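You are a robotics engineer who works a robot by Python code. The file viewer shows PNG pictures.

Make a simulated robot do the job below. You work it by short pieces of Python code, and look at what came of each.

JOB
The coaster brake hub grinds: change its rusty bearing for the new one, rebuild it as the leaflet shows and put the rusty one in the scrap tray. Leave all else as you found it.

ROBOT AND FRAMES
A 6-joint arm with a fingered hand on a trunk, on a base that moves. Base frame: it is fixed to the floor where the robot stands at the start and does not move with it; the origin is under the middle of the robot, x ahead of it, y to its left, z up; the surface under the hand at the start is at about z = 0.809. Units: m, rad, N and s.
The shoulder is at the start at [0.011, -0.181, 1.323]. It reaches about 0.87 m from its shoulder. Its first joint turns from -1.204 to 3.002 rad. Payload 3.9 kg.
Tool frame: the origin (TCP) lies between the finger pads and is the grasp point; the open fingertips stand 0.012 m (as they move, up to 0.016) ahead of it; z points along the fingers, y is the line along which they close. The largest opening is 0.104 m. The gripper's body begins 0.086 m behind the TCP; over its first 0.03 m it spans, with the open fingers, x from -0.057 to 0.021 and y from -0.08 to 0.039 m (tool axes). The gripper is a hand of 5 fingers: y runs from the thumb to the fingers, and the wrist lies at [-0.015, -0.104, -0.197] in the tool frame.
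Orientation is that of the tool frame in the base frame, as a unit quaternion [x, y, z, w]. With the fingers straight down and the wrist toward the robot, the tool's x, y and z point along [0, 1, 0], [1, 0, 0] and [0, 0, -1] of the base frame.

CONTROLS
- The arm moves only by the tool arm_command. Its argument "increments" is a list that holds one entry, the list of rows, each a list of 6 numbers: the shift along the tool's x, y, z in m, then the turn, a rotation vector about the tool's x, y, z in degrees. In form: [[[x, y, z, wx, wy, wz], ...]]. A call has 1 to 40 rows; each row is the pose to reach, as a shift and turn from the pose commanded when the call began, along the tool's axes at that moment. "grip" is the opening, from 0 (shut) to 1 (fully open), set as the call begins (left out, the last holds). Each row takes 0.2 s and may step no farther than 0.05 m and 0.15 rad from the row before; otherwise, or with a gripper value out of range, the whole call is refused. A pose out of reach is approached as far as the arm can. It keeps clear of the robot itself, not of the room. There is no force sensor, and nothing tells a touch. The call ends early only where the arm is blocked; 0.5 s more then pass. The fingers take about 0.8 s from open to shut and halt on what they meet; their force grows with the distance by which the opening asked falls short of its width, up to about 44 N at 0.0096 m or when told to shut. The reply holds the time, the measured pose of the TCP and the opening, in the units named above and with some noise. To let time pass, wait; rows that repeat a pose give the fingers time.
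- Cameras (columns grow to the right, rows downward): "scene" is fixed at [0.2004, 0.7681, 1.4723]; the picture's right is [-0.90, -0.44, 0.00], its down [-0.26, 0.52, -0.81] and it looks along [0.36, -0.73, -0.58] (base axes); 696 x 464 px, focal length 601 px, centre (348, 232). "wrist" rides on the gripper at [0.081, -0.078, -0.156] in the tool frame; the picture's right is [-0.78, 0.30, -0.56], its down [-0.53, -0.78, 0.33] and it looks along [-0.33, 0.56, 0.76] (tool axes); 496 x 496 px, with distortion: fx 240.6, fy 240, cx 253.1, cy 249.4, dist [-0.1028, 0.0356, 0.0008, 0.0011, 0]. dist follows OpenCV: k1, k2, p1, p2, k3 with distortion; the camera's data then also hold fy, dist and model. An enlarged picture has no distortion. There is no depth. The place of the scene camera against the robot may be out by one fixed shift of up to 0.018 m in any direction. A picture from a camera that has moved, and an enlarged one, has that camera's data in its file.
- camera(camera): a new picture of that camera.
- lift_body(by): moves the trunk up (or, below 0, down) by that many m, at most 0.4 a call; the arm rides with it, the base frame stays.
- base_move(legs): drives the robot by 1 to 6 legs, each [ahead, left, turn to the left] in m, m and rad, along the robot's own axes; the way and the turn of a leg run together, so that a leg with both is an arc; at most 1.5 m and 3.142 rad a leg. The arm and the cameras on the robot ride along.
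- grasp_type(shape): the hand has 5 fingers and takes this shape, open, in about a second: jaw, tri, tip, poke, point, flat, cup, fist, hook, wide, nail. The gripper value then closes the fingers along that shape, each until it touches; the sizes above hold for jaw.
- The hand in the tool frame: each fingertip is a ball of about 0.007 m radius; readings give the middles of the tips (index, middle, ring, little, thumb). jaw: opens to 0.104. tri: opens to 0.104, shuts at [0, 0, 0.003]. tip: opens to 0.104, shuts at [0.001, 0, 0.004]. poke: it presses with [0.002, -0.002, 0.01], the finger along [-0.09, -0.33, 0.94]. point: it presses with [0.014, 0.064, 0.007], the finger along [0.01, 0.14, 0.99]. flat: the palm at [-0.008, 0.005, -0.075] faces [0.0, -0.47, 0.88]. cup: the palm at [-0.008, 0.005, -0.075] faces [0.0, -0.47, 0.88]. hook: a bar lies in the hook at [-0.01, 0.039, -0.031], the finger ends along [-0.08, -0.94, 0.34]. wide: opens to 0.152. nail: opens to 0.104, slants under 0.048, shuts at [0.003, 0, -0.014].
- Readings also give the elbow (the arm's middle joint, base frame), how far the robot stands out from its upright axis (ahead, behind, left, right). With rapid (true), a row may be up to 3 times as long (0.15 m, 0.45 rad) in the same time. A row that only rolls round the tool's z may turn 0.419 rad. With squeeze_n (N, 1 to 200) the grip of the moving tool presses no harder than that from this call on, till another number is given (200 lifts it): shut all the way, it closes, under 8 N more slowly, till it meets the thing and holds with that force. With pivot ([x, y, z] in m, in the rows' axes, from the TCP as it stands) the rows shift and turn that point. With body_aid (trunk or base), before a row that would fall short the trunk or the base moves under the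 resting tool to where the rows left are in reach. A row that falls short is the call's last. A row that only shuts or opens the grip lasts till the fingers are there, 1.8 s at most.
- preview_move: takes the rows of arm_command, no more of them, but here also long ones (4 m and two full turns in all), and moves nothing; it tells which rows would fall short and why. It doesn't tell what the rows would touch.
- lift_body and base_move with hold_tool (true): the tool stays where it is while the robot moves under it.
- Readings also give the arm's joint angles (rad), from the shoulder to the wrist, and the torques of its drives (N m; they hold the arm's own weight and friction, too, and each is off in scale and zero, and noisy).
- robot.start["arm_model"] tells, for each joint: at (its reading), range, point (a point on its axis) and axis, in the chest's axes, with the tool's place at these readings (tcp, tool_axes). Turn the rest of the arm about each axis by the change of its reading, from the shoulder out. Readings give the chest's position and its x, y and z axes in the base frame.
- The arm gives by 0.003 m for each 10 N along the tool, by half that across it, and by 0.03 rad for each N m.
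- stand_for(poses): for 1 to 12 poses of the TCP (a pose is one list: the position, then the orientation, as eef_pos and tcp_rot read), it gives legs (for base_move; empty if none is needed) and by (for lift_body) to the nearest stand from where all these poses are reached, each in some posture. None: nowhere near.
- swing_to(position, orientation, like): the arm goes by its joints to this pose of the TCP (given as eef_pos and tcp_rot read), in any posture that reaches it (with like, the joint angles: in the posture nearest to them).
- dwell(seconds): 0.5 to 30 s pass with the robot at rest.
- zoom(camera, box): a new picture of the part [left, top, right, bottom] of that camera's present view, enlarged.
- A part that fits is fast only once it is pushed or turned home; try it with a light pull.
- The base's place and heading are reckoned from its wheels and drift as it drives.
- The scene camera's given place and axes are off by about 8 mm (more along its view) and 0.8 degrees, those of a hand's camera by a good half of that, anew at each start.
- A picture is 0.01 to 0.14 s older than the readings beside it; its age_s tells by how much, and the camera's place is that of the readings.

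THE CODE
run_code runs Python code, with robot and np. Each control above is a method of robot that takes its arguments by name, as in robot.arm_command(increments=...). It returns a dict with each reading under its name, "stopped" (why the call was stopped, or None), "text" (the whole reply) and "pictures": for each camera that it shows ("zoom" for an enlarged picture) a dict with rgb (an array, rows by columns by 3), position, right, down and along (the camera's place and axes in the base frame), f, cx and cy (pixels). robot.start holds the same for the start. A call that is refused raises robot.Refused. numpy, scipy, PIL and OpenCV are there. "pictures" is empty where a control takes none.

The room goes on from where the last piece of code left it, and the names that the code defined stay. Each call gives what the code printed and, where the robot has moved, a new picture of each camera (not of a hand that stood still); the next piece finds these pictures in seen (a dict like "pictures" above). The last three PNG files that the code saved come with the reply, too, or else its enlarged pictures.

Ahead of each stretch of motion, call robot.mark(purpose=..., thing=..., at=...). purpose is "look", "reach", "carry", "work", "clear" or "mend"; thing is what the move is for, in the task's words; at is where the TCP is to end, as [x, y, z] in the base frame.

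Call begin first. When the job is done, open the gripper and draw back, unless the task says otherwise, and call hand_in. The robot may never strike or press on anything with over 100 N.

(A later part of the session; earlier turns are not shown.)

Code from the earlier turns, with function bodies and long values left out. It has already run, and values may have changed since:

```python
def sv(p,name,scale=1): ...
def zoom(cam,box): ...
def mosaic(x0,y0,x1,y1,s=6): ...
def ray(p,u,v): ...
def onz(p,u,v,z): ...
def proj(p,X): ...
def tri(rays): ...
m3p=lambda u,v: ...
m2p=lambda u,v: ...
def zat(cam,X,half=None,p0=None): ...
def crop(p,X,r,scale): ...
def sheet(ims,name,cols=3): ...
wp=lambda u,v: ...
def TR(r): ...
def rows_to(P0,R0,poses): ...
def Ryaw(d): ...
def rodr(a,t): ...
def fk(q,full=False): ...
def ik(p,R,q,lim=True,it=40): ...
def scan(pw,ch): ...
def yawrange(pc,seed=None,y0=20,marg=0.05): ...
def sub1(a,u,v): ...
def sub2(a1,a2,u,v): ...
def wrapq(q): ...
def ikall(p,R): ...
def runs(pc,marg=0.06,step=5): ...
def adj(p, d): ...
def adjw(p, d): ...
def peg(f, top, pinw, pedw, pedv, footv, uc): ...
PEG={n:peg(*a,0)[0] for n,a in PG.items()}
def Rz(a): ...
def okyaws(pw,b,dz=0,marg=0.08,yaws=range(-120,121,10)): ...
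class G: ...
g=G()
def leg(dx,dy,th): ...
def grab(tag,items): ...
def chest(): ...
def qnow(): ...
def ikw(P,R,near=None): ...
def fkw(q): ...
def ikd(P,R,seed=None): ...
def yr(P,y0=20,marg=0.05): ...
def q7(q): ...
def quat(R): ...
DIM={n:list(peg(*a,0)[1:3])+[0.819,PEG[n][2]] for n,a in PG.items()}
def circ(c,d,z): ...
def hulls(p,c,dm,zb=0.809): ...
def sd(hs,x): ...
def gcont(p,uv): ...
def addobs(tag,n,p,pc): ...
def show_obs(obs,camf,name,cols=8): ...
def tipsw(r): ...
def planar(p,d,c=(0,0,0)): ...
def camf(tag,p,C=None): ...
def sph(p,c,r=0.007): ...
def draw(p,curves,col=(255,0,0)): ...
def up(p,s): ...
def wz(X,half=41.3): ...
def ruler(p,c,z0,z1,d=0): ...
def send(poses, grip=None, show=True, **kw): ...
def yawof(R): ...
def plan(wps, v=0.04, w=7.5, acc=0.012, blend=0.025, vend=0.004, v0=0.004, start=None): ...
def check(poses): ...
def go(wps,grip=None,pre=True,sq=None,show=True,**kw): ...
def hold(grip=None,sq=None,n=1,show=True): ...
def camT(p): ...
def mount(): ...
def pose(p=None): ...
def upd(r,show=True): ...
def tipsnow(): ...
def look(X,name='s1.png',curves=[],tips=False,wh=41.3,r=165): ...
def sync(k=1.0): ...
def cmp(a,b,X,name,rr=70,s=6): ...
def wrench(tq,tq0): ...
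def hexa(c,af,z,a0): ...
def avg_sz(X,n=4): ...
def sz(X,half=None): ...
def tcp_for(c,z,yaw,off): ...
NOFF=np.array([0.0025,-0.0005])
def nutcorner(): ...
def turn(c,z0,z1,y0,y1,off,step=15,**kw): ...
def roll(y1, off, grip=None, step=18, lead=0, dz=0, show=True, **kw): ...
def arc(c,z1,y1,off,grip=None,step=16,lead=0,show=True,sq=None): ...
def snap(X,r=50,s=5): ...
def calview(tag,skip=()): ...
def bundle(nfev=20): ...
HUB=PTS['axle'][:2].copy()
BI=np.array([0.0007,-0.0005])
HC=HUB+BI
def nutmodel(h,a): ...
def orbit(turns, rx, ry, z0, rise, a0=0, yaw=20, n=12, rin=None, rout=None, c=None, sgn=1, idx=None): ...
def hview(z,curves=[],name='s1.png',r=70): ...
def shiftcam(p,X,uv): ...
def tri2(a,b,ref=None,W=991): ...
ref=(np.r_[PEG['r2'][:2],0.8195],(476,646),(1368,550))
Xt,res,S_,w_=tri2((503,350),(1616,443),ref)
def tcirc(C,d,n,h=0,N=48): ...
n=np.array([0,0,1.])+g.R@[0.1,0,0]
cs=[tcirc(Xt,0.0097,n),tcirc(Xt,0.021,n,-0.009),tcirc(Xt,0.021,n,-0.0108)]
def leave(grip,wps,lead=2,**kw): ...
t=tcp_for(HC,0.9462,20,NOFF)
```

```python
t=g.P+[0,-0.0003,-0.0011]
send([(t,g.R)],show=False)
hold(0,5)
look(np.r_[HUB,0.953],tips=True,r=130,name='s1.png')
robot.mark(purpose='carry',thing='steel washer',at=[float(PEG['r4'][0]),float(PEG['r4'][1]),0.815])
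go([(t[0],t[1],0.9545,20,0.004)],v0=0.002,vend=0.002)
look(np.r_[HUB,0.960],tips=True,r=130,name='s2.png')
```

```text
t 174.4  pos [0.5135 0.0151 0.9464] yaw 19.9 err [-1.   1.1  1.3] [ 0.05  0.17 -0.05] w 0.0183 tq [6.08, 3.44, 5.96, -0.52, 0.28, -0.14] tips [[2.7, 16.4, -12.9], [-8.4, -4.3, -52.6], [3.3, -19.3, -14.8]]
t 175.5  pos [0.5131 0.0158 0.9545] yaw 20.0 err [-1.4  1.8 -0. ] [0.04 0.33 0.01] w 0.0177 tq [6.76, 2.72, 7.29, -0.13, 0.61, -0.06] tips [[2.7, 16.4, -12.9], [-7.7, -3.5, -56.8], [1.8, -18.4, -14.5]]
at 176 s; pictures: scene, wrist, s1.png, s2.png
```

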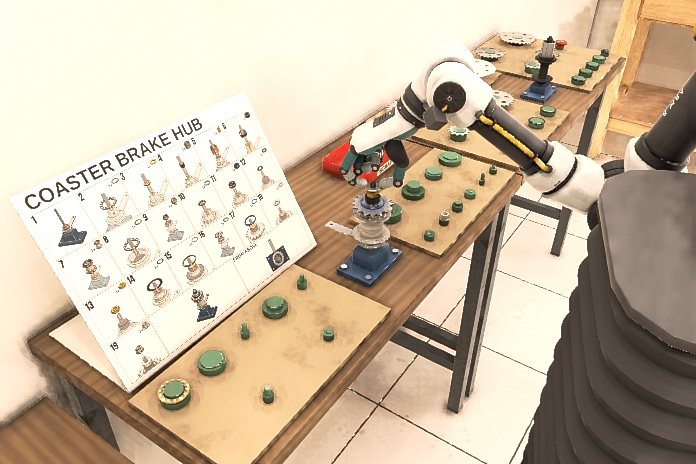

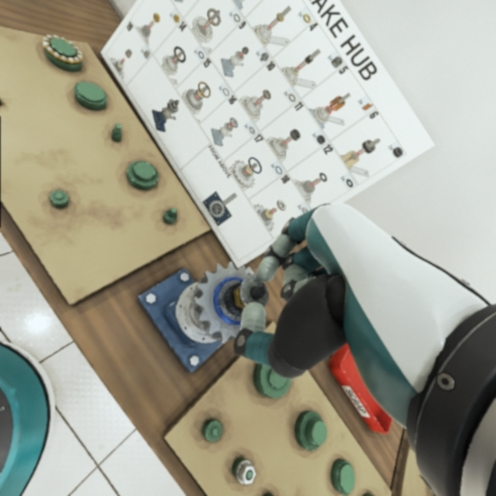

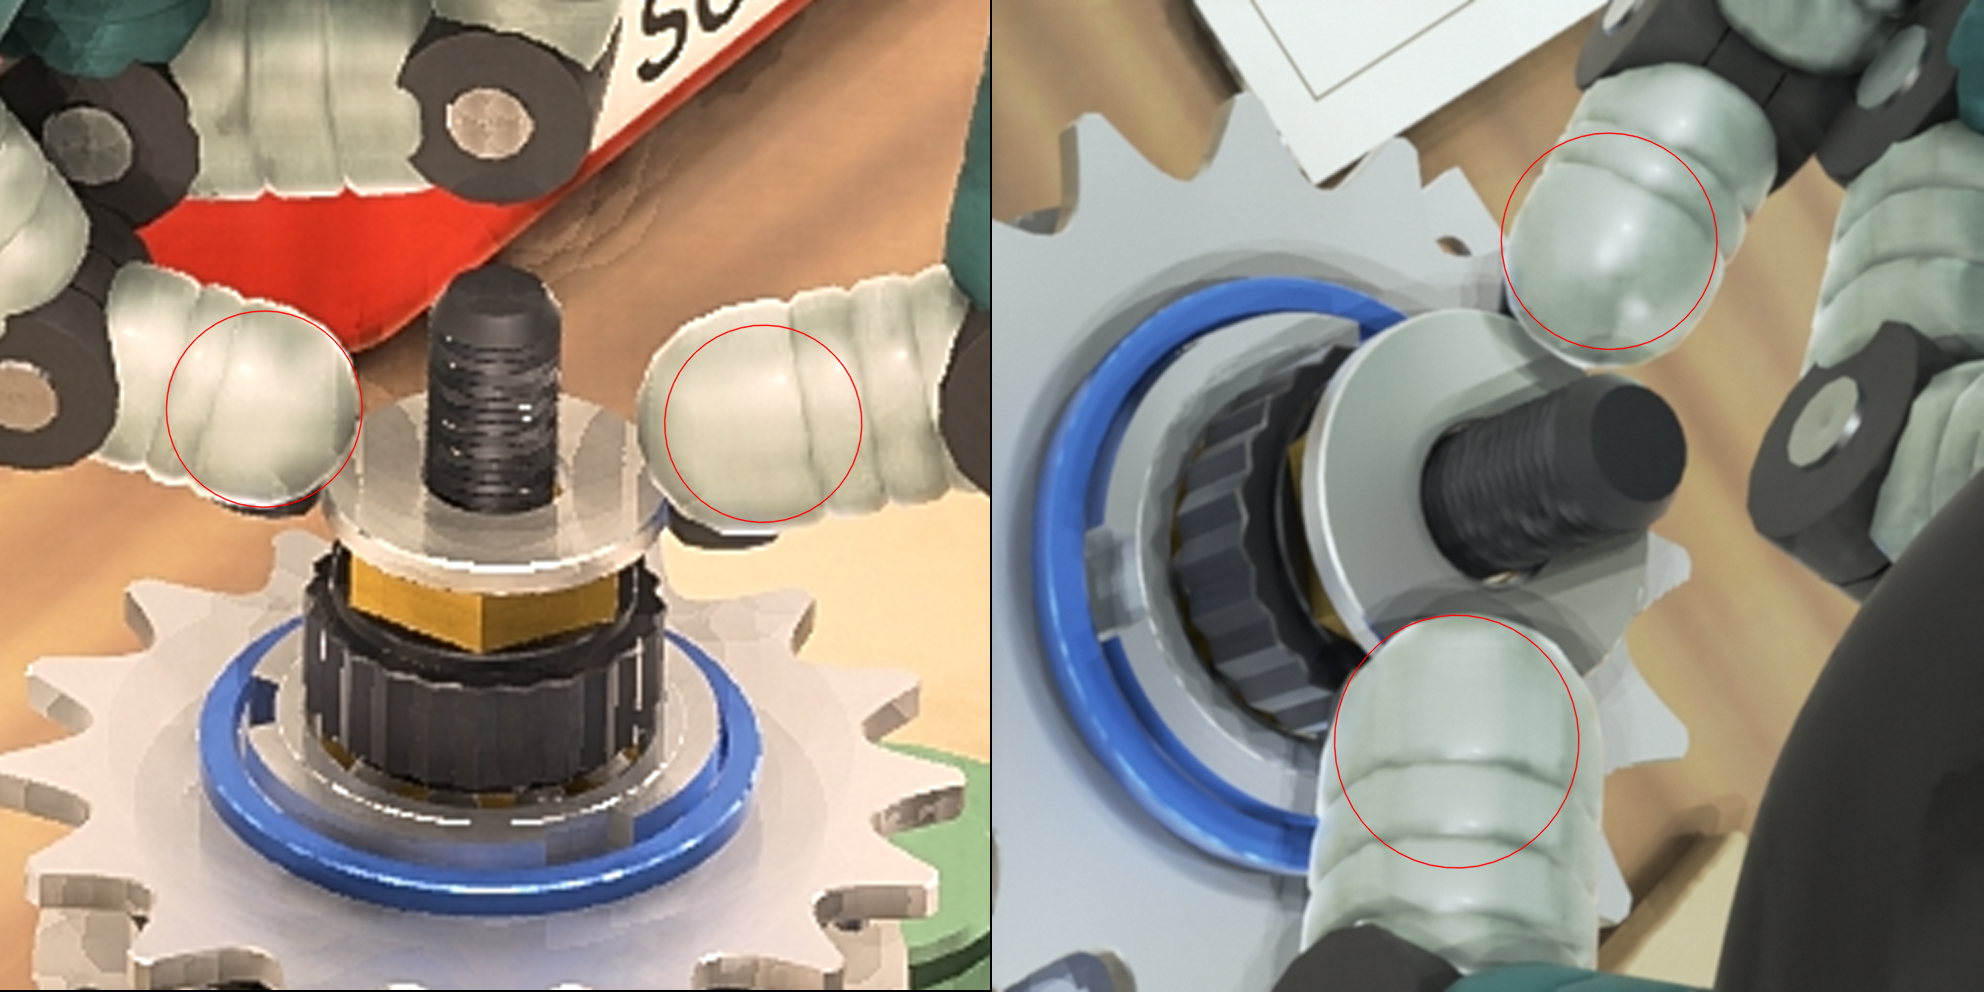

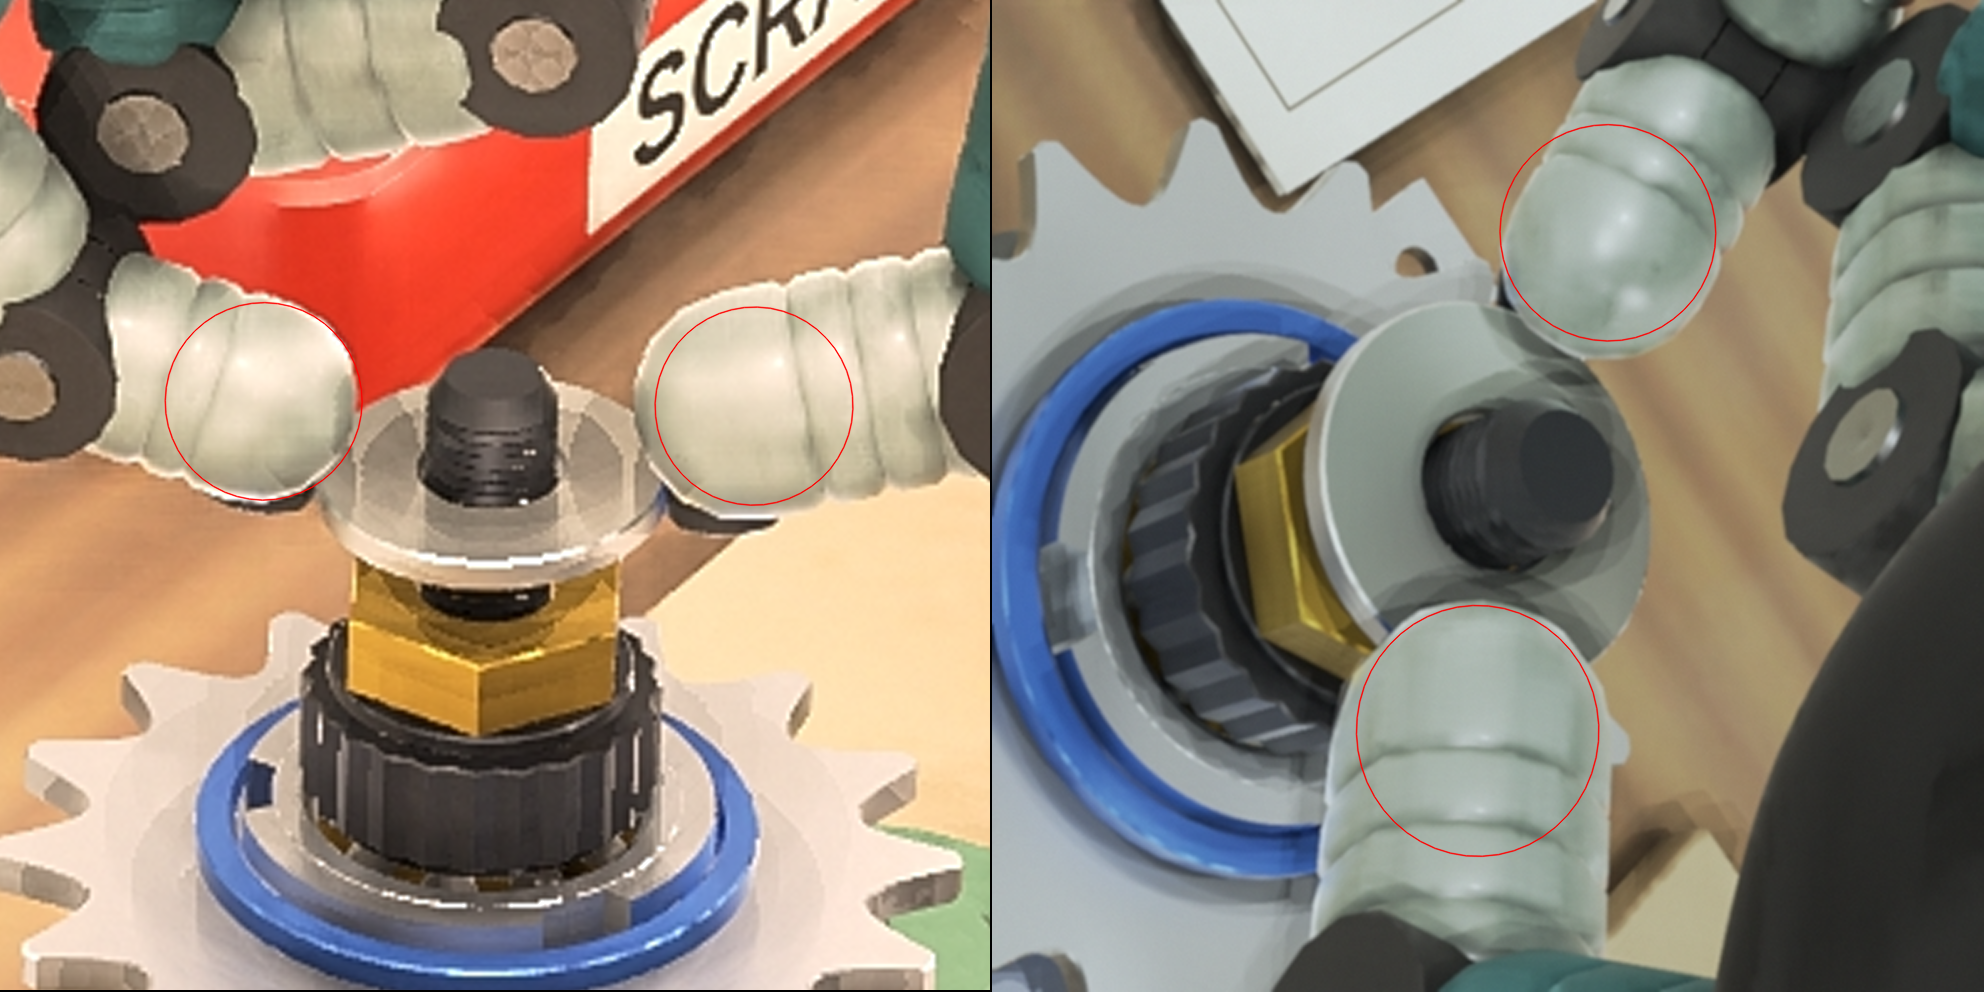

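```python
WOFF=np.array([0.0028,-0.0010])
c=np.array(PEG['r4'][:2])+BI
t=tcp_for(c,0.825,20,WOFF);h=g.P.copy()
go([(h[0],h[1],0.966,20,0.005),(h[0],h[1],0.987,20,0.012),(0.483,-0.05,0.980,20),(t[0],t[1],0.875,20),(*t,20,0.02)],v0=0.002,blend=0.03)
def pegc(n):
    d=DIM[n];return [circ(PEG[n][:2],d[0],d[3]),circ(PEG[n][:2],d[1],d[2])]
look(np.r_[PEG['r4'][:2],0.826],tips=False,r=130,curves=pegc('r4'))
```

```text
PREVIEW row 10, 11, 12, 13, 14, 15, 16, 17 (row 10: the arm can't take that pose from this posture; short by 0.025 m and 0.0 rad; another posture of the arm reaches the last pose; with body_aid the robot looks for a place from which the rows are in reach)
Traceback (most recent call last):
  File "code88", line 4, in <module>
    go([(h[0],h[1],0.966,20,0.005),(h[0],h[1],0.987,20,0.012),(0.483,-0.05,0.980,20),(t[0],t[1],0.875,20),(*t,20,0.02)],v0=0.002,blend=0.03)
    ~~^^^^^^^^^^^^^^^^^^^^^^^^^^^^^^^^^^^^^^^^^^^^^^^^^^^^^^^^^^^^^^^^^^^^^^^^^^^^^^^^^^^^^^^^^^^^^^^^^^^^^^^^^^^^^^^^^^^^^^^^^^^^^^^^^^^^^^
  File "code22", line 51, in go
    if c and 'row' in str(c)[:6]:print('PREVIEW',c);raise RuntimeError('short')
                                                    ^^^^^^^^^^^^^^^^^^^^^^^^^^^
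RuntimeError: short
at 176 s; pictures: scene, wrist
```

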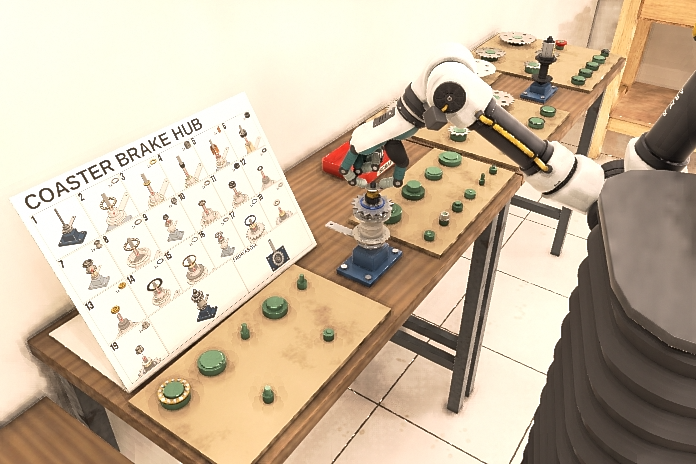

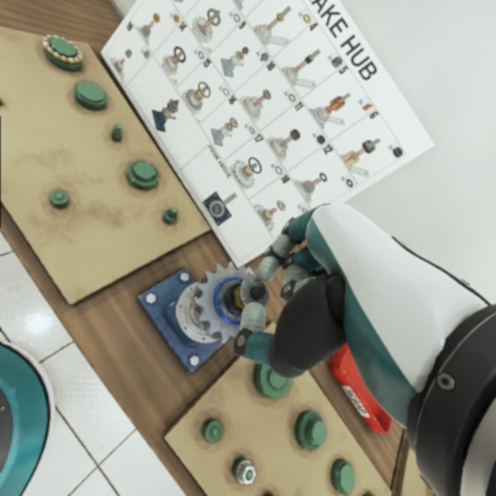

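```python
def ok(wps,**kw):
    c=check(plan(wps,**kw));return None if not(c and 'row' in str(c)[:6]) else str(c)[:110]
for ym,ye in [(20,20),(10,10),(0,0),(-10,-10),(30,20),(35,35),(45,20),(45,45)]:
    t=tcp_for(c,0.825,ye,WOFF)
    for via in [[],[(0.46,-0.12,0.92,ym)]]:
        print(ym,ye,len(via),ok([(h[0],h[1],0.966,20,0.005),(h[0],h[1],0.987,20,0.012),(0.490,-0.05,0.980,ym)]+via+[(t[0],t[1],0.865,ye),(*t,ye,0.02)],v0=0.002,blend=0.03))
```

```text
20 20 0 row 10, 11, 12, 13, 14, 15, 16 (row 10: the arm can't take that pose from this posture; short by 0.026 m and 0
20 20 1 row 11, 12, 13, 14 (row 11: the arm can't take that pose from this posture; short by 0.031 m and 0.0 rad; anot
10 10 0 row 10, 11, 12, 13, 14, 15, 16 (row 10: the arm can't take that pose from this posture; short by 0.011 m and 0
10 10 1 row 11, 12, 13, 14 (row 11: the arm can't take that pose from this posture; short by 0.017 m and 0.0 rad; anot
0 0 0 row 12, 13, 14, 15, 16 (row 12: the arm can't take that pose from this posture; short by 0.032 m and 0.0 rad; 
0 0 1 row 13, 14, 15 (row 13: the arm can't take that pose from this posture; short by 0.041 m and 0.0 rad; another 
-10 -10 0 row 13, 14, 15, 16 (row 13: the arm can't take that pose from this posture; short by 0.003 m and 0.0 rad; anot
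-10 -10 1 row 14, 15, 16 (row 14: the arm can't take that pose from this posture; short by 0.014 m and 0.0 rad; another 
30 20 0 row 10, 11, 12, 13, 14, 15, 16 (row 10: the arm can't take that pose from this posture; short by 0.032 m and 0
30 20 1 row 11, 12, 13, 14 (row 11: the arm can't take that pose from this posture; short by 0.037 m and 0.035 rad; an
35 35 0 row 10, 11, 12, 13, 14, 15, 16 (row 10: the arm can't take that pose from this posture; short by 0.033 m and 0
35 35 1 row 11, 12, 13, 14, 15 (row 11: the arm can't take that pose from this posture; short by 0.038 m and 0.0 rad; 
45 20 0 row 11, 12, 13, 14, 15, 16, 17, 18 (row 11: the arm can't take that pose from this posture; short by 0.011 m a
45 20 1 row 12, 13, 14, 15, 16, 17 (row 12: the arm can't take that pose from this posture; short by 0.011 m and 0.035
45 45 0 row 12, 13, 14, 15, 16, 17 (row 12: the arm can't take that pose from this posture; short by 0.037 m and 0.0 r
45 45 1 row 13, 14, 15, 16 (row 13: the arm can't take that pose from this posture; short by 0.04 m and 0.0 rad; anoth
at 176 s; pictures: scene, wrist
```

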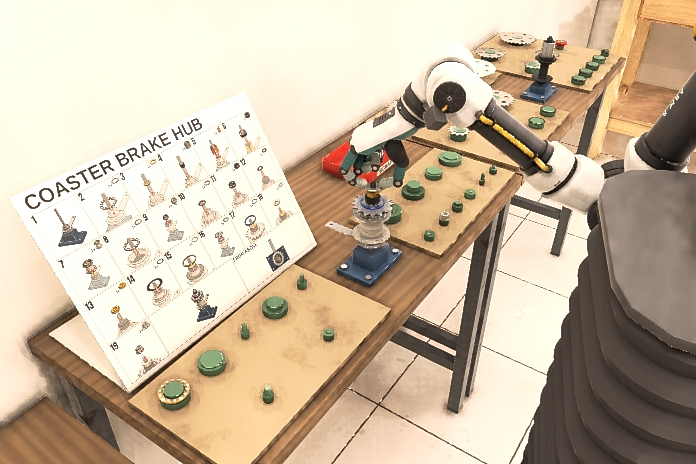

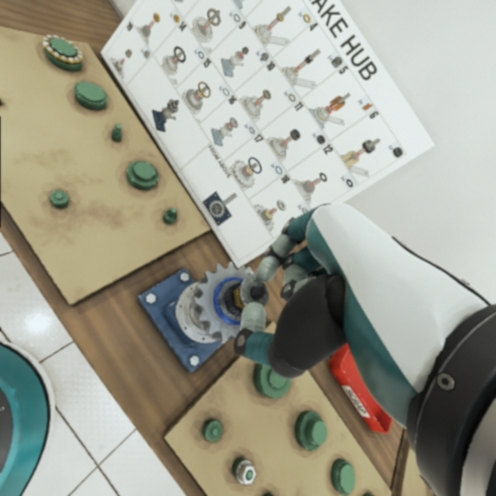

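```python
t=tcp_for(c,0.825,20,WOFF)
ps=plan([(h[0],h[1],0.966,20,0.005),(h[0],h[1],0.987,20,0.012),(0.490,-0.05,0.980,20),(t[0],t[1],0.865,20),(*t,20,0.02)],v0=0.002,blend=0.03)
q=qnow()
for i,(P,R) in enumerate(ps):
    q,e=ikd(P,R,q);print(i+1,P.round(3),q.round(2),round(e,4))
print(robot.preview_move(increments=[rows_to(g.P,g.R,ps)])['text'])
```

```text
1 [0.515 0.014 0.959] [ 0.14  0.18  2.06  0.24 -1.54 -0.03] 0.0001
2 [0.515 0.014 0.964] [ 0.14  0.18  2.07  0.24 -1.56 -0.02] 0.0
3 [0.515 0.014 0.972] [ 0.15  0.18  2.08  0.24 -1.58 -0.02] 0.0001
4 [0.514 0.012 0.983] [ 0.17  0.2   2.11  0.26 -1.61 -0.  ] 0.0
5 [ 0.508 -0.002  0.985] [ 0.14  0.28  2.14  0.32 -1.6   0.04] 0.0
6 [ 0.498 -0.029  0.982] [ 0.05  0.44  2.18  0.44 -1.52  0.14] 0.0001
7 [ 0.486 -0.063  0.972] [-0.09  0.68  2.2   0.57 -1.33  0.26] 0.0
8 [ 0.475 -0.097  0.955] [-0.27  0.92  2.18  0.65 -1.08  0.38] 0.0
9 [ 0.465 -0.131  0.938] [-0.5   1.19  2.13  0.65 -0.75  0.57] 0.0001
10 [ 0.454 -0.165  0.92 ] [-0.72  1.39  2.02  0.51 -0.46  0.83] 0.0068
11 [ 0.444 -0.198  0.903] [-0.85  1.45  1.89  0.34 -0.27  1.02] 0.0131
12 [ 0.434 -0.232  0.885] [-0.87  1.45  1.57 -0.73  0.1   2.08] 0.0105
13 [ 0.425 -0.259  0.871] [-0.89  1.4   1.54 -0.44  0.12  1.73] 0.0079
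14 [ 0.422 -0.27   0.854] [-0.82  1.31  1.46 -0.66  0.2   1.86] 0.0001
15 [ 0.421 -0.271  0.835] [-0.65  1.17  1.35 -1.01  0.34  2.05] 0.0
16 [ 0.421 -0.271  0.825] [-0.59  1.12  1.31 -1.09  0.38  2.07] 0.0
would fall short: row 10, 11, 12, 13, 14, 15, 16 (row 10: the arm can't take that pose from this posture; short by 0.026 m and 0.0 rad; another posture of the arm reaches the last pose; with body_aid the robot looks for a place from which the rows are in reach)
fingertips at the last pose, as now bent (base frame): [[0.435, -0.262, 0.838], [0.421, -0.279, 0.882], [0.424, -0.296, 0.889], [0.428, -0.307, 0.894], [0.404, -0.275, 0.84]]
at 176 s; pictures: scene, wrist
```

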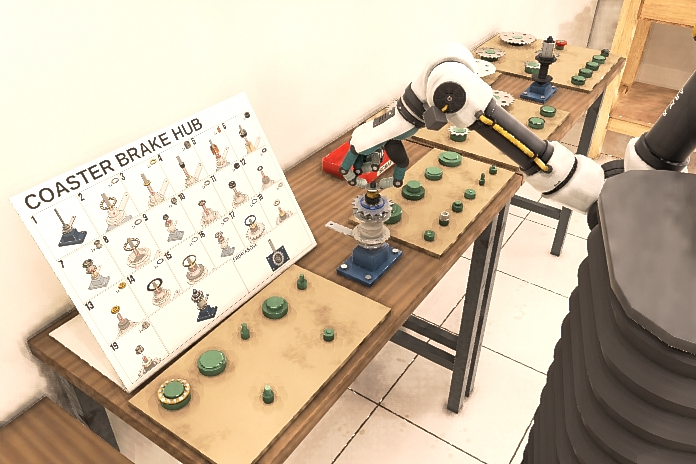

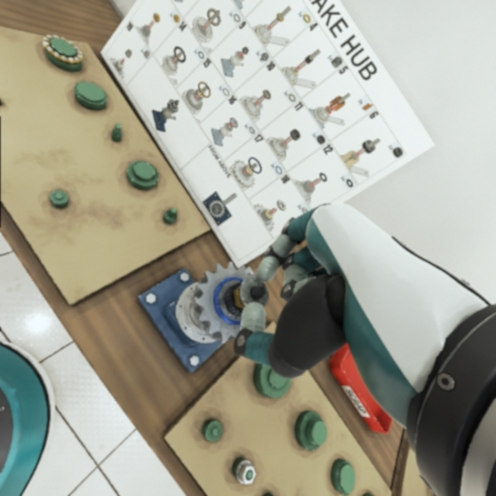

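```python
def trace(ps,q=None):
    q=qnow() if q is None else q;em=0;dm=0;m5=9;Q=[]
    for P,R in ps:
        q2,e=ikd(P,R,q);em=max(em,e);dm=max(dm,np.abs(q2-q).max());q=q2;m5=min(m5,-q[4]);Q.append(q)
    return em,dm,m5,np.array(Q)
# wrist joint at the pegs, low and high
for n in ['r1','r2','r3','r4','r5','r6','R1','R2','R3','R4','L1','L2','L3','l1']:
    s=n+' '
    for y in (-30,-10,10,30,50,70):
        o=[]
        for z in (0.812,0.86):
            q,e=ikd(np.r_[PEG[n][:2],z],Ryaw(y))
            o.append('%5.2f'%q[4] if e<5e-4 else '  -- ')
        s+='| %d:%s %s '%(y,*o)
    print(s)
for x in (0.43,0.47,0.51,0.55):
  print('x',x)
  for z in (0.98,0.94,0.90,0.87,0.84):
    s=''
    for y in np.arange(-0.05,-0.41,-0.04):
        q,e=ikd(np.r_[x,y,z],Ryaw(20));s+=' %5.2f'%q[4] if e<5e-4 else '   -- '
    print(z,s)
```

```text
r1 | -30:-1.16 -1.31 | -10:-1.03 -1.17 | 10:-0.93 -1.03 | 30:-0.90 -0.93 | 50:-0.98 -0.97 | 70:-1.19 -1.17 
r2 | -30:-1.11 -1.25 | -10:-0.92 -1.02 | 10:-0.77 -0.79 | 30:-0.72 -0.65 | 50:-0.84 -0.73 | 70:-1.11 -1.04 
r3 | -30:-1.00 -1.11 | -10:-0.76 -0.78 | 10:-0.57 -0.46 | 30:-0.53 -0.25 | 50:-0.74   --  | 70:-1.09 -0.98 
r4 | -30:-0.85 -0.87 | -10:-0.56   --  | 10:-0.37   --  | 30:-0.41  0.20 | 50:-0.75 -0.55 | 70:-1.14 -1.03 
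r5 | -30:-0.66   --  | -10:-0.36   --  | 10:-0.21   --  | 30:  --    --  | 50:-0.89 -0.74 | 70:-1.28 -1.19 
r6 | -30:-0.47   --  | -10:-0.20   --  | 10:-0.25   --  | 30:-0.68 -0.57 | 50:-1.12 -1.00 | 70:  --  -1.43 
R1 | -30:-1.11 -1.26 | -10:-1.00 -1.14 | 10:-0.94 -1.05 | 30:-0.98 -1.05 | 50:-1.13 -1.18 | 70:-1.35 -1.40 
R2 | -30:-1.00 -1.14 | -10:-0.85 -0.95 | 10:-0.78 -0.83 | 30:-0.87 -0.87 | 50:-1.10 -1.11 | 70:-1.39 -1.41 
R3 | -30:-0.84 -0.93 | -10:-0.68 -0.72 | 10:-0.68 -0.65 | 30:-0.88 -0.85 | 50:-1.21 -1.19 | 70:  --  -1.53 
R4 | -30:-0.68 -0.74 | -10:-0.59 -0.57 | 10:-0.72   --  | 30:  --    --  | 50:  --    --  | 70:  --    --  
L1 | -30:-1.07 -1.19 | -10:-0.97 -1.11 | 10:-0.96 -1.11 | 30:-1.04 -1.19 | 50:-1.16 -1.30 | 70:-1.30 -1.44 
L2 | -30:-1.05   --  | -10:-0.92 -1.05 | 10:-0.88 -1.03 | 30:-0.95 -1.11 | 50:-1.08 -1.23 | 70:-1.21 -1.35 
L3 | -30:  --    --  | -10:  --    --  | 10:-0.78   --  | 30:-0.83 -0.99 | 50:-0.94 -1.10 | 70:-1.03 -1.22 
l1 | -30:  --    --  | -10:  --    --  | 10:  --    --  | 30:  --    --  | 50:-1.20 -1.34 | 70:-1.37 -1.51 
x 0.43
0.98  -1.28   --    --    --    --    --    --    --    -- 
0.94  -1.25 -0.92   --    --    --    --    --    --    -- 
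0.9  -1.19 -0.98 -0.70   --    --    --    --    --    -- 
0.87  -1.12 -0.97 -0.78 -0.54 -0.23   --    --    --  -0.36
0.84  -1.05 -0.94 -0.79 -0.63 -0.47 -0.31 -0.20   --    -- 
x 0.47
0.98  -1.39 -1.07   --    --    --    --    --    --    -- 
0.94  -1.32 -1.11 -0.80   --    --    --    --    --    -- 
0.9  -1.23 -1.08 -0.90 -0.67 -0.35  0.16   --    --  -0.40
0.87  -1.16 -1.04 -0.90 -0.75 -0.59 -0.44 -0.35 -0.40 -0.54
0.84  -1.09 -0.99 -0.88 -0.77 -0.65 -0.56 -0.51   --    -- 
x 0.51
0.98  -1.44 -1.26 -1.01   --    --    --    --    --    -- 
0.94  -1.35 -1.21 -1.04 -0.84 -0.59   --    --  -0.31 -0.60
0.9  -1.26 -1.15 -1.03 -0.89 -0.76 -0.65 -0.60   --  -0.74
0.87  -1.18 -1.10 -1.00 -0.89 -0.79 -0.71 -0.68 -0.70   -- 
0.84  -1.10 -1.04 -0.95 -0.87 -0.79 -0.74 -0.71 -0.74 -0.82
x 0.55
0.98  -1.46 -1.35 -1.21 -1.06 -0.92 -0.80 -0.75   --    -- 
0.94  -1.36 -1.27 -1.17 -1.05 -0.94 -0.86 -0.83 -0.86 -0.94
0.9  -1.26 -1.19 -1.11 -1.02 -0.94 -0.88 -0.86 -0.88 -0.95
0.87  -1.18 -1.13 -1.06 -0.98 -0.92 -0.87 -0.86 -0.89 -0.95
0.84  -1.11 -1.06 -1.00 -0.94 -0.89 -0.86 -0.85 -0.88 -0.95
at 176 s; pictures: none, as the robot has not moved
```

```python
c=np.array(PEG['r4'][:2])+BI;ye=-20
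t=tcp_for(c,0.825,ye,WOFF);h=g.P.copy()
wps=[(h[0],h[1],0.966,20,0.005),(h[0],h[1],0.987,20,0.012),(0.497,-0.055,0.978,10),(0.455,-0.20,0.885,-12),(t[0],t[1],0.855,ye),(*t,ye,0.02)]
tr=trace(plan(wps,v0=0.002,blend=0.03));print(tr[:3],ok(wps,v0=0.002,blend=0.03))
if tr[0]<5e-4:
    go(wps,v0=0.002,blend=0.03)
    def pegc(n):
        d=DIM[n];return [circ(PEG[n][:2],d[0],d[3]),circ(PEG[n][:2],d[1],d[2])]
    look(np.r_[PEG['r4'][:2],0.826],tips=False,r=130,curves=pegc('r4'))
```

```text
(np.float64(8.585829534805454e-05), np.float64(0.2166781071865178), np.float64(0.6776516238482972)) None
t 179.7  pos [ 0.4195 -0.2702  0.8254] yaw -19.8 err [0.  1.3 0.4] [ 0.12 -0.09  0.24] w 0.0177 tq [1.14, 15.27, 3.96, -0.83, 0.15, -0.11] tips [[2.7, 16.4, -12.9], [-7.7, -3.5, -56.8], [2.1, -19.7, -13.2]]
at 180 s; pictures: scene, wrist, s1.png
```

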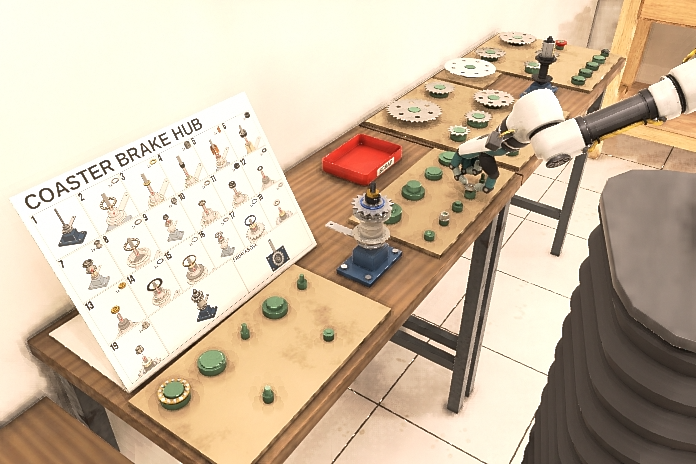

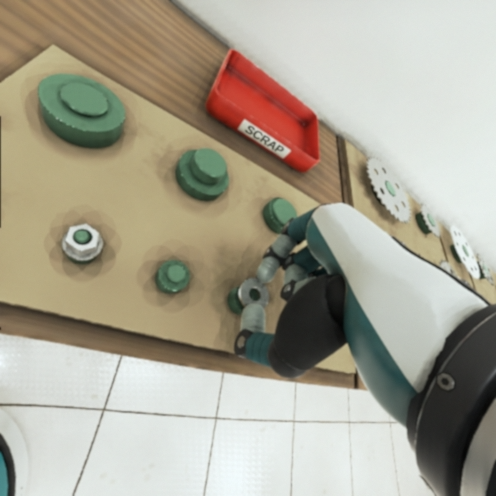

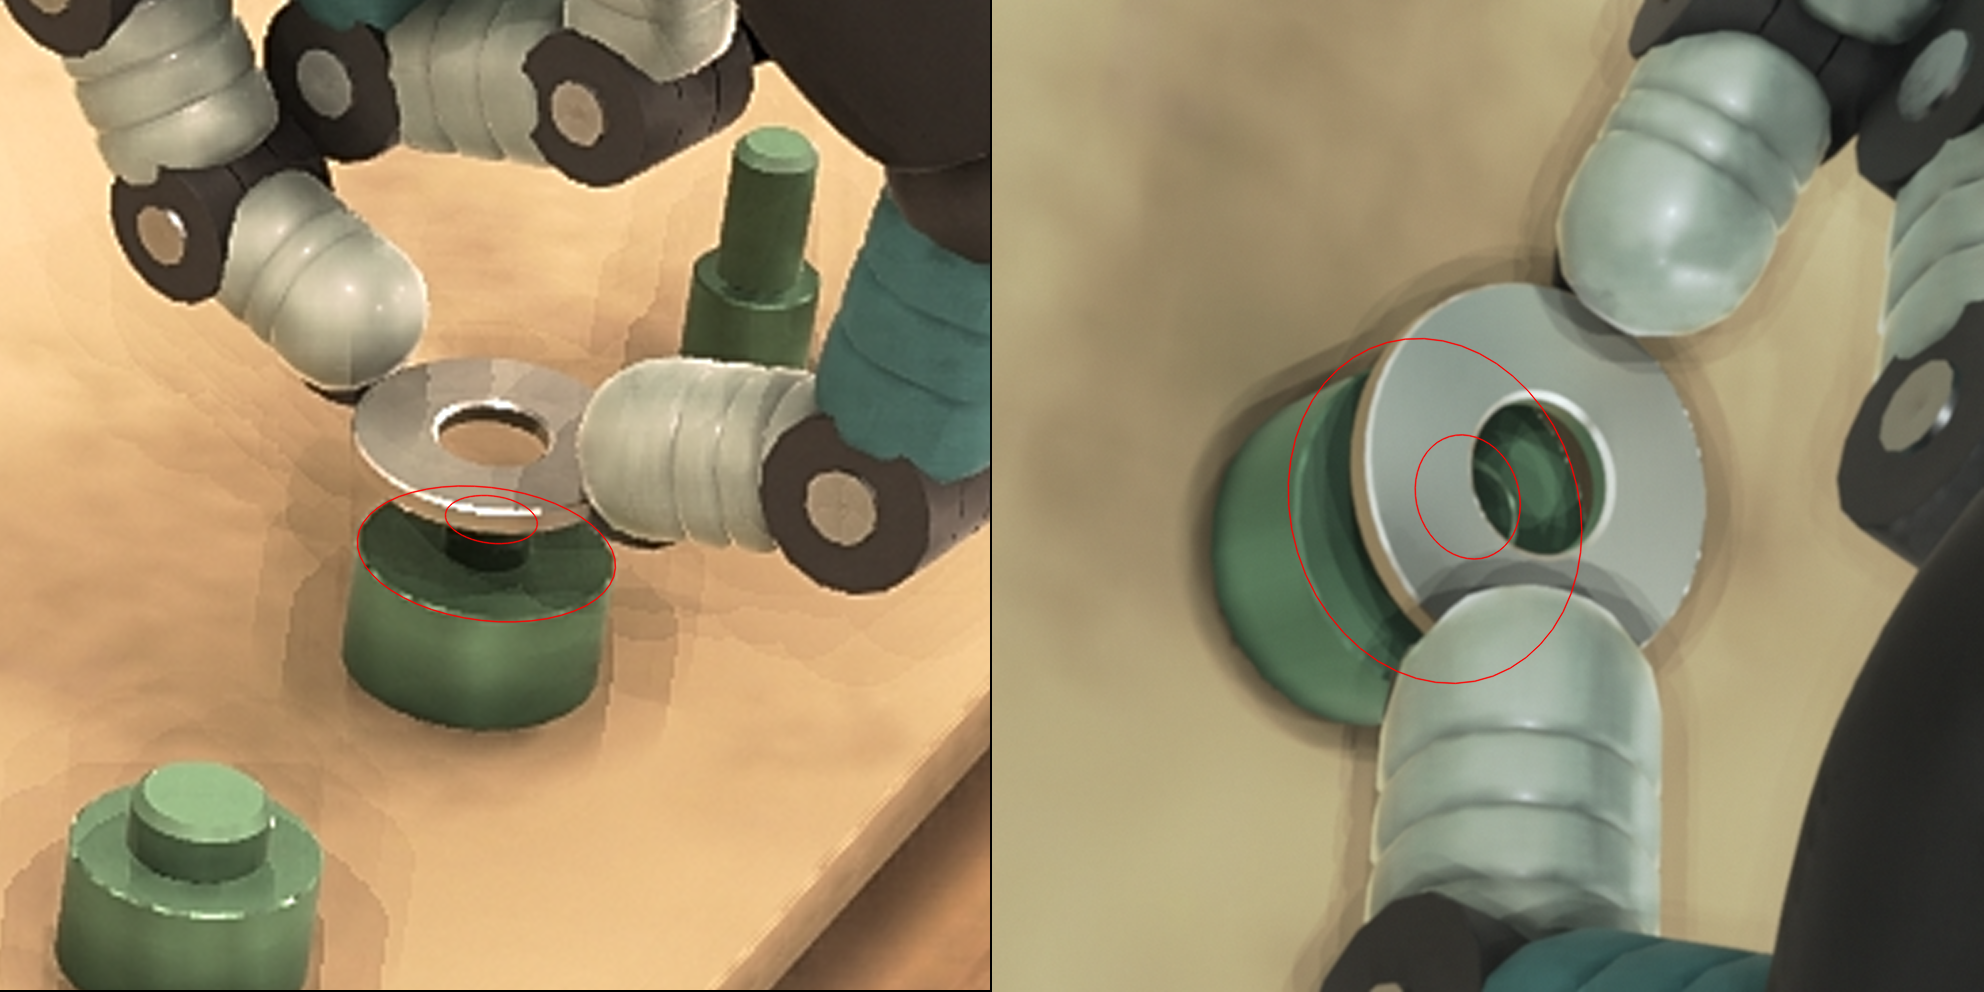

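```python
Xt,res,S_,w_=tri2((493,433),(1543,472));print(Xt,res,(Xt[:2]-PEG['r4'][:2])*1e3,'tool',g.R.T@(Xt-g.P)*1e3)
n=[0,0,1];cs=[tcirc(Xt,0.0105,n),tcirc(Xt,0.025,n),tcirc(Xt,0.025,n,-0.002),circ(PEG['r4'][:2],0.023,0.8087)]
sheet([draw(S_,cs,(0,0,255)),draw(w_,cs,(0,0,255))],'s1.png')
for k in range(4):
    p=robot.camera(camera='wrist')['pictures']['wrist'];print(np.array(p['position'])*1e3)
```

```text
[ 0.4194 -0.2684  0.8317] [0.59 0.59] [ 0.551 -0.472] tool [ 2.7753 -1.1496 -6.7452]
[ 372.7 -167.9  981.7]
[ 372.7 -167.9  981.7]
[ 372.7 -167.9  981.7]
[ 372.7 -167.9  981.7]
at 180 s; pictures: s1.png
```

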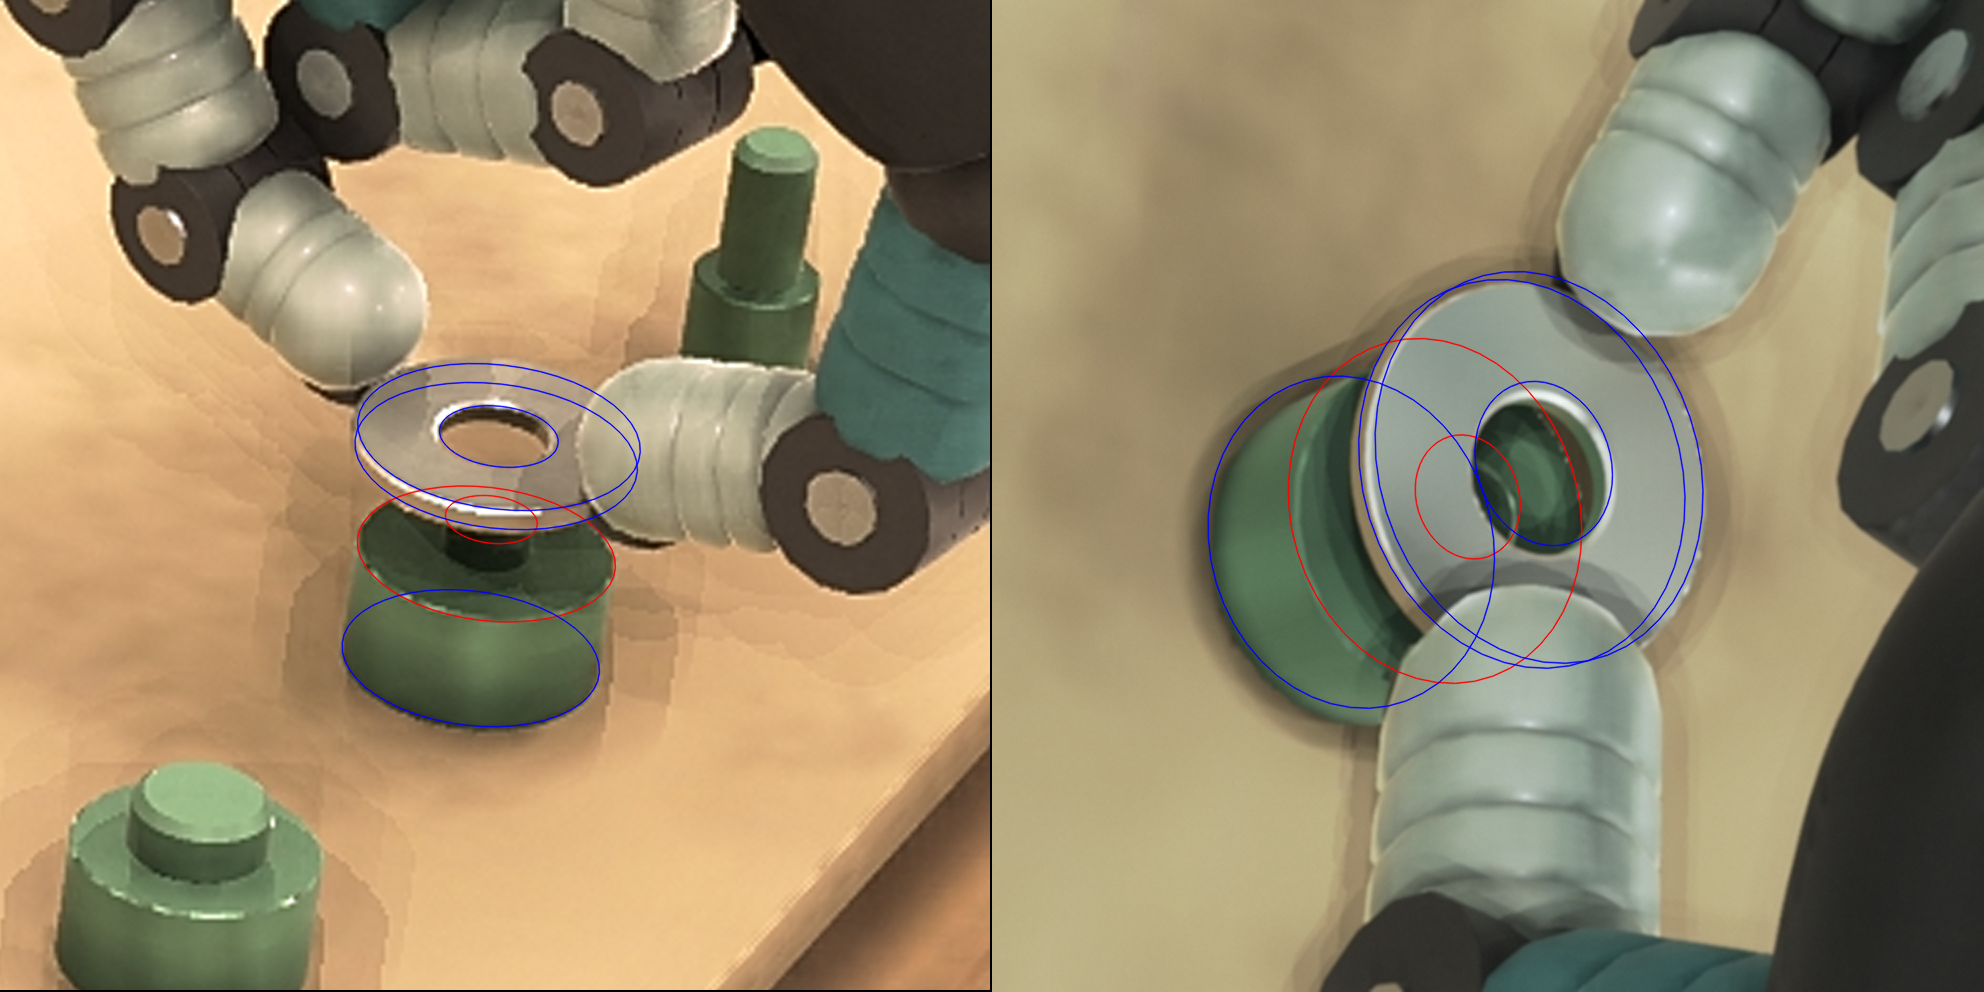

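```python
for nm,a,b in [('mid PIP',(325,85),(1930,75)),('mid DIP',(577,112),(1915,420))]:
    X,res,_,_=tri2(a,b);print(nm,(g.mR.T@(X-g.mP)*1e3).round(1),res)
t=g.P+[-0.0007,0.0002,0];t[2]=0.8150
robot.mark(purpose='carry',thing='steel washer',at=t.tolist())
go([(t[0],t[1],0.821,-20,0.004),(*t,-20,0.004)],blend=0.002,v0=0.002,vend=0.002)
look(np.r_[PEG['r4'][:2],0.826],tips=False,r=130,name='s1.png')
```

```text
mid PIP [ -5.2  26.7 -27.7] [0.52 0.52]
mid DIP [ -2.9  -1.9 -38. ] [1.03 1.03]
t 180.7  pos [ 0.4175 -0.27    0.8163] yaw -19.9 err [-1.2  1.2  1.3] [ 0.27 -0.05  0.14] w 0.0177 tq [0.48, 15.12, 3.63, -0.91, 0.44, -0.07] tips [[2.7, 16.4, -12.9], [-7.7, -3.5, -56.8], [2.1, -19.7, -13.2]]
at 181 s; pictures: scene, wrist, s1.png
```

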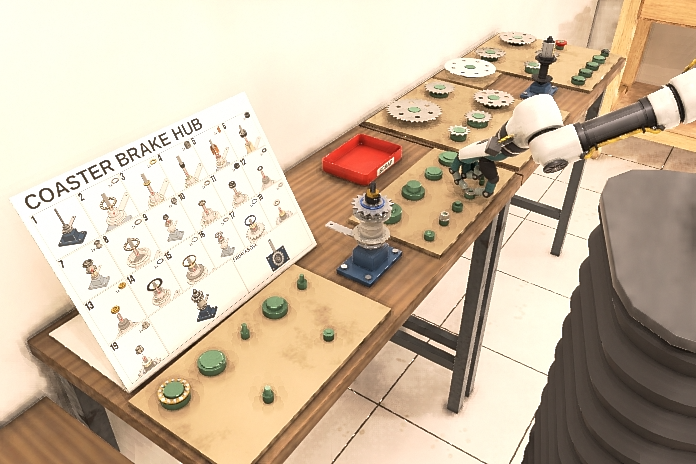

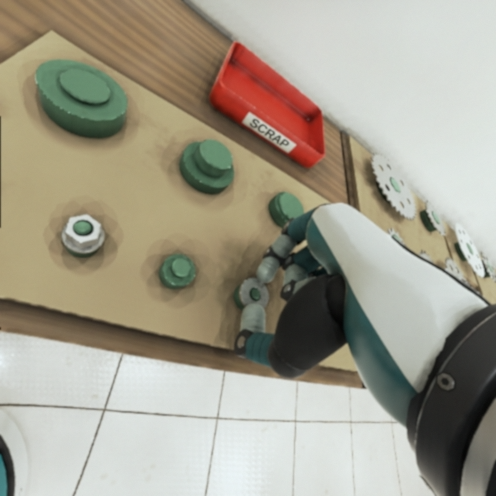

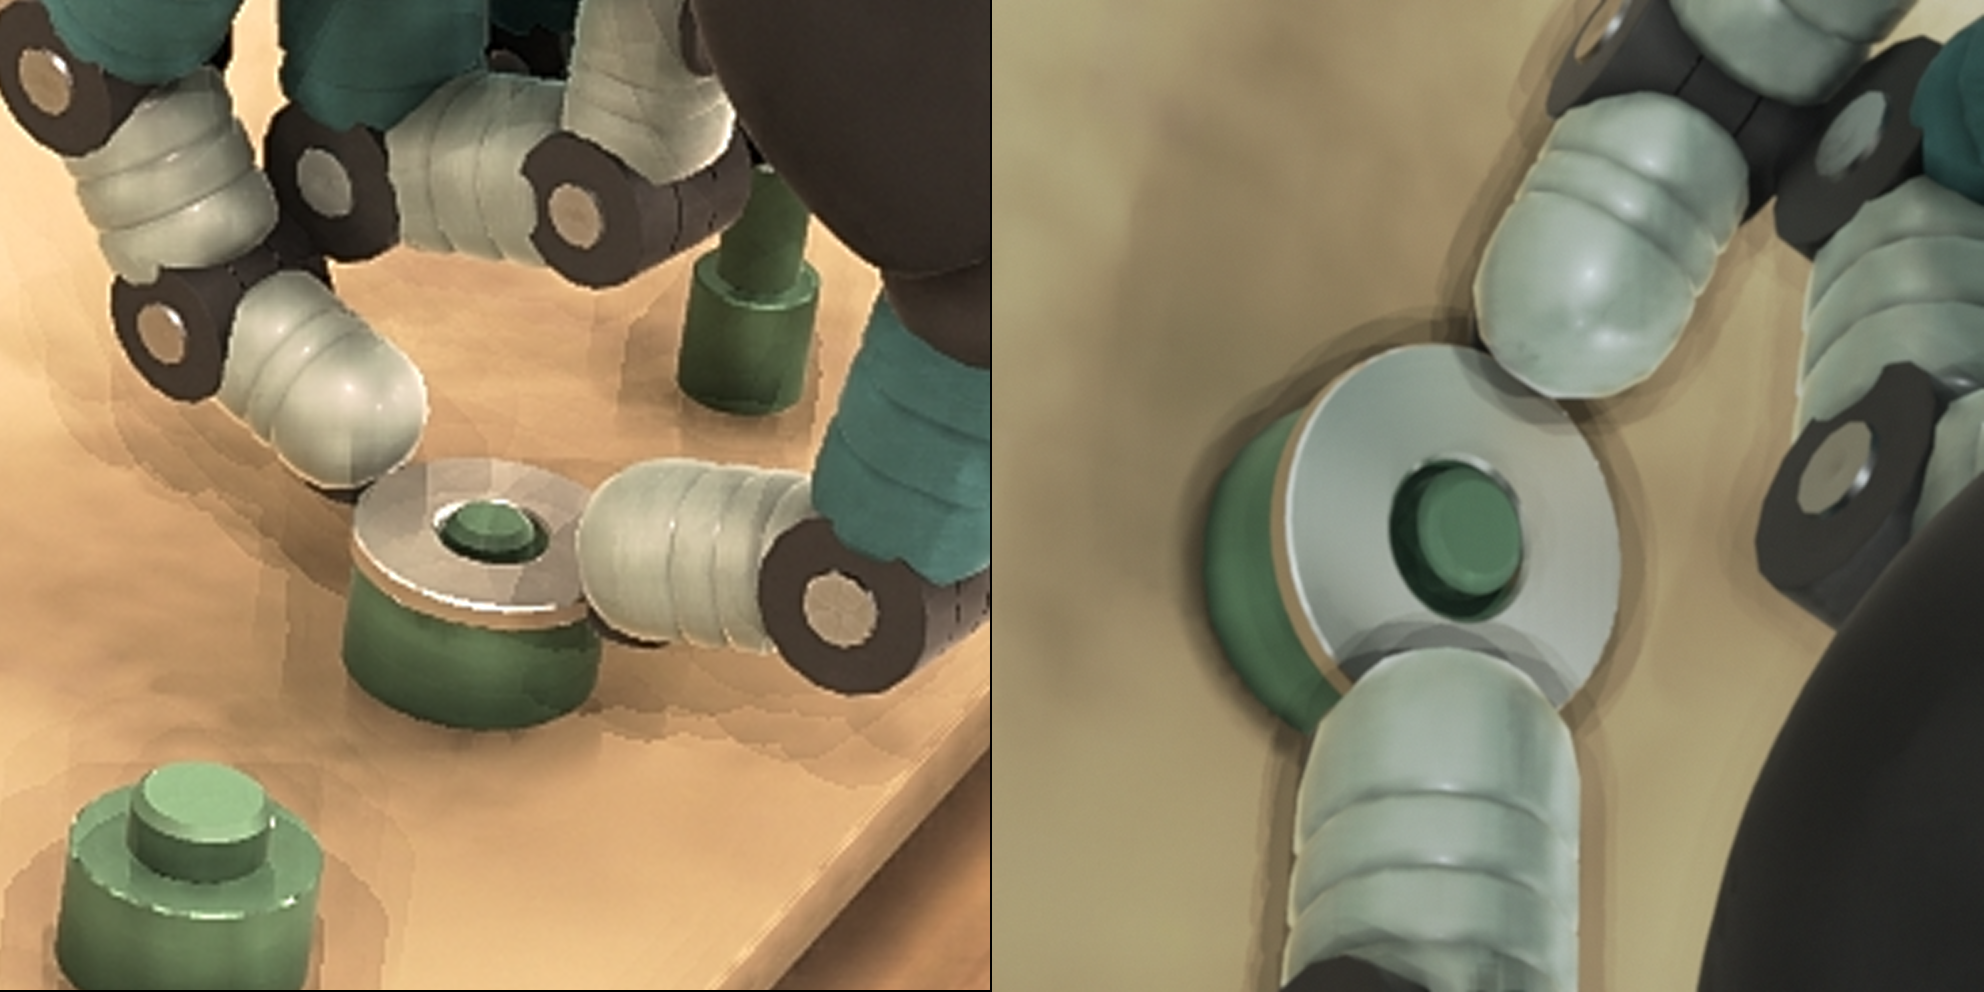

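```python
PLACED={'nut19':('r2',0.8148,20),'washer18':('r4',g.P.copy(),-20)}
robot.mark(purpose='clear',thing='steel washer',at=[g.P[0],g.P[1],0.855])
hold(0.41,show=False)
t=tcp_for(HC,0.957,20,NOFF);h=g.P.copy()
robot.mark(purpose='reach',thing='snap ring',at=[t[0],t[1],0.923])
wps=[(h[0],h[1],0.86,-20),(0.455,-0.20,0.885,-12),(0.497,-0.06,0.985,10),(t[0],t[1],0.985,20),(*t,20,0.015)]
print(trace(plan(wps))[:3])
go(wps)
look(np.r_[HUB,0.972],tips=True,r=200,wh=62)
```

```text
(np.float64(7.827513281178297e-05), np.float64(0.30284578772819293), np.float64(0.6916715753156335))
t 185.5  pos [0.5155 0.0153 0.9582] yaw 20.0 err [1.  1.  1.2] [0.24 0.07 0.04] w 0.0426 tq [6.26, 5.13, 6.83, -0.46, 0.99, -0.07] tips [[0.8, 28.7, -13.5], [-9.6, -4.3, -48.1], [0.8, -29.5, -15.2]]
at 186 s; pictures: scene, wrist, s1.png
```

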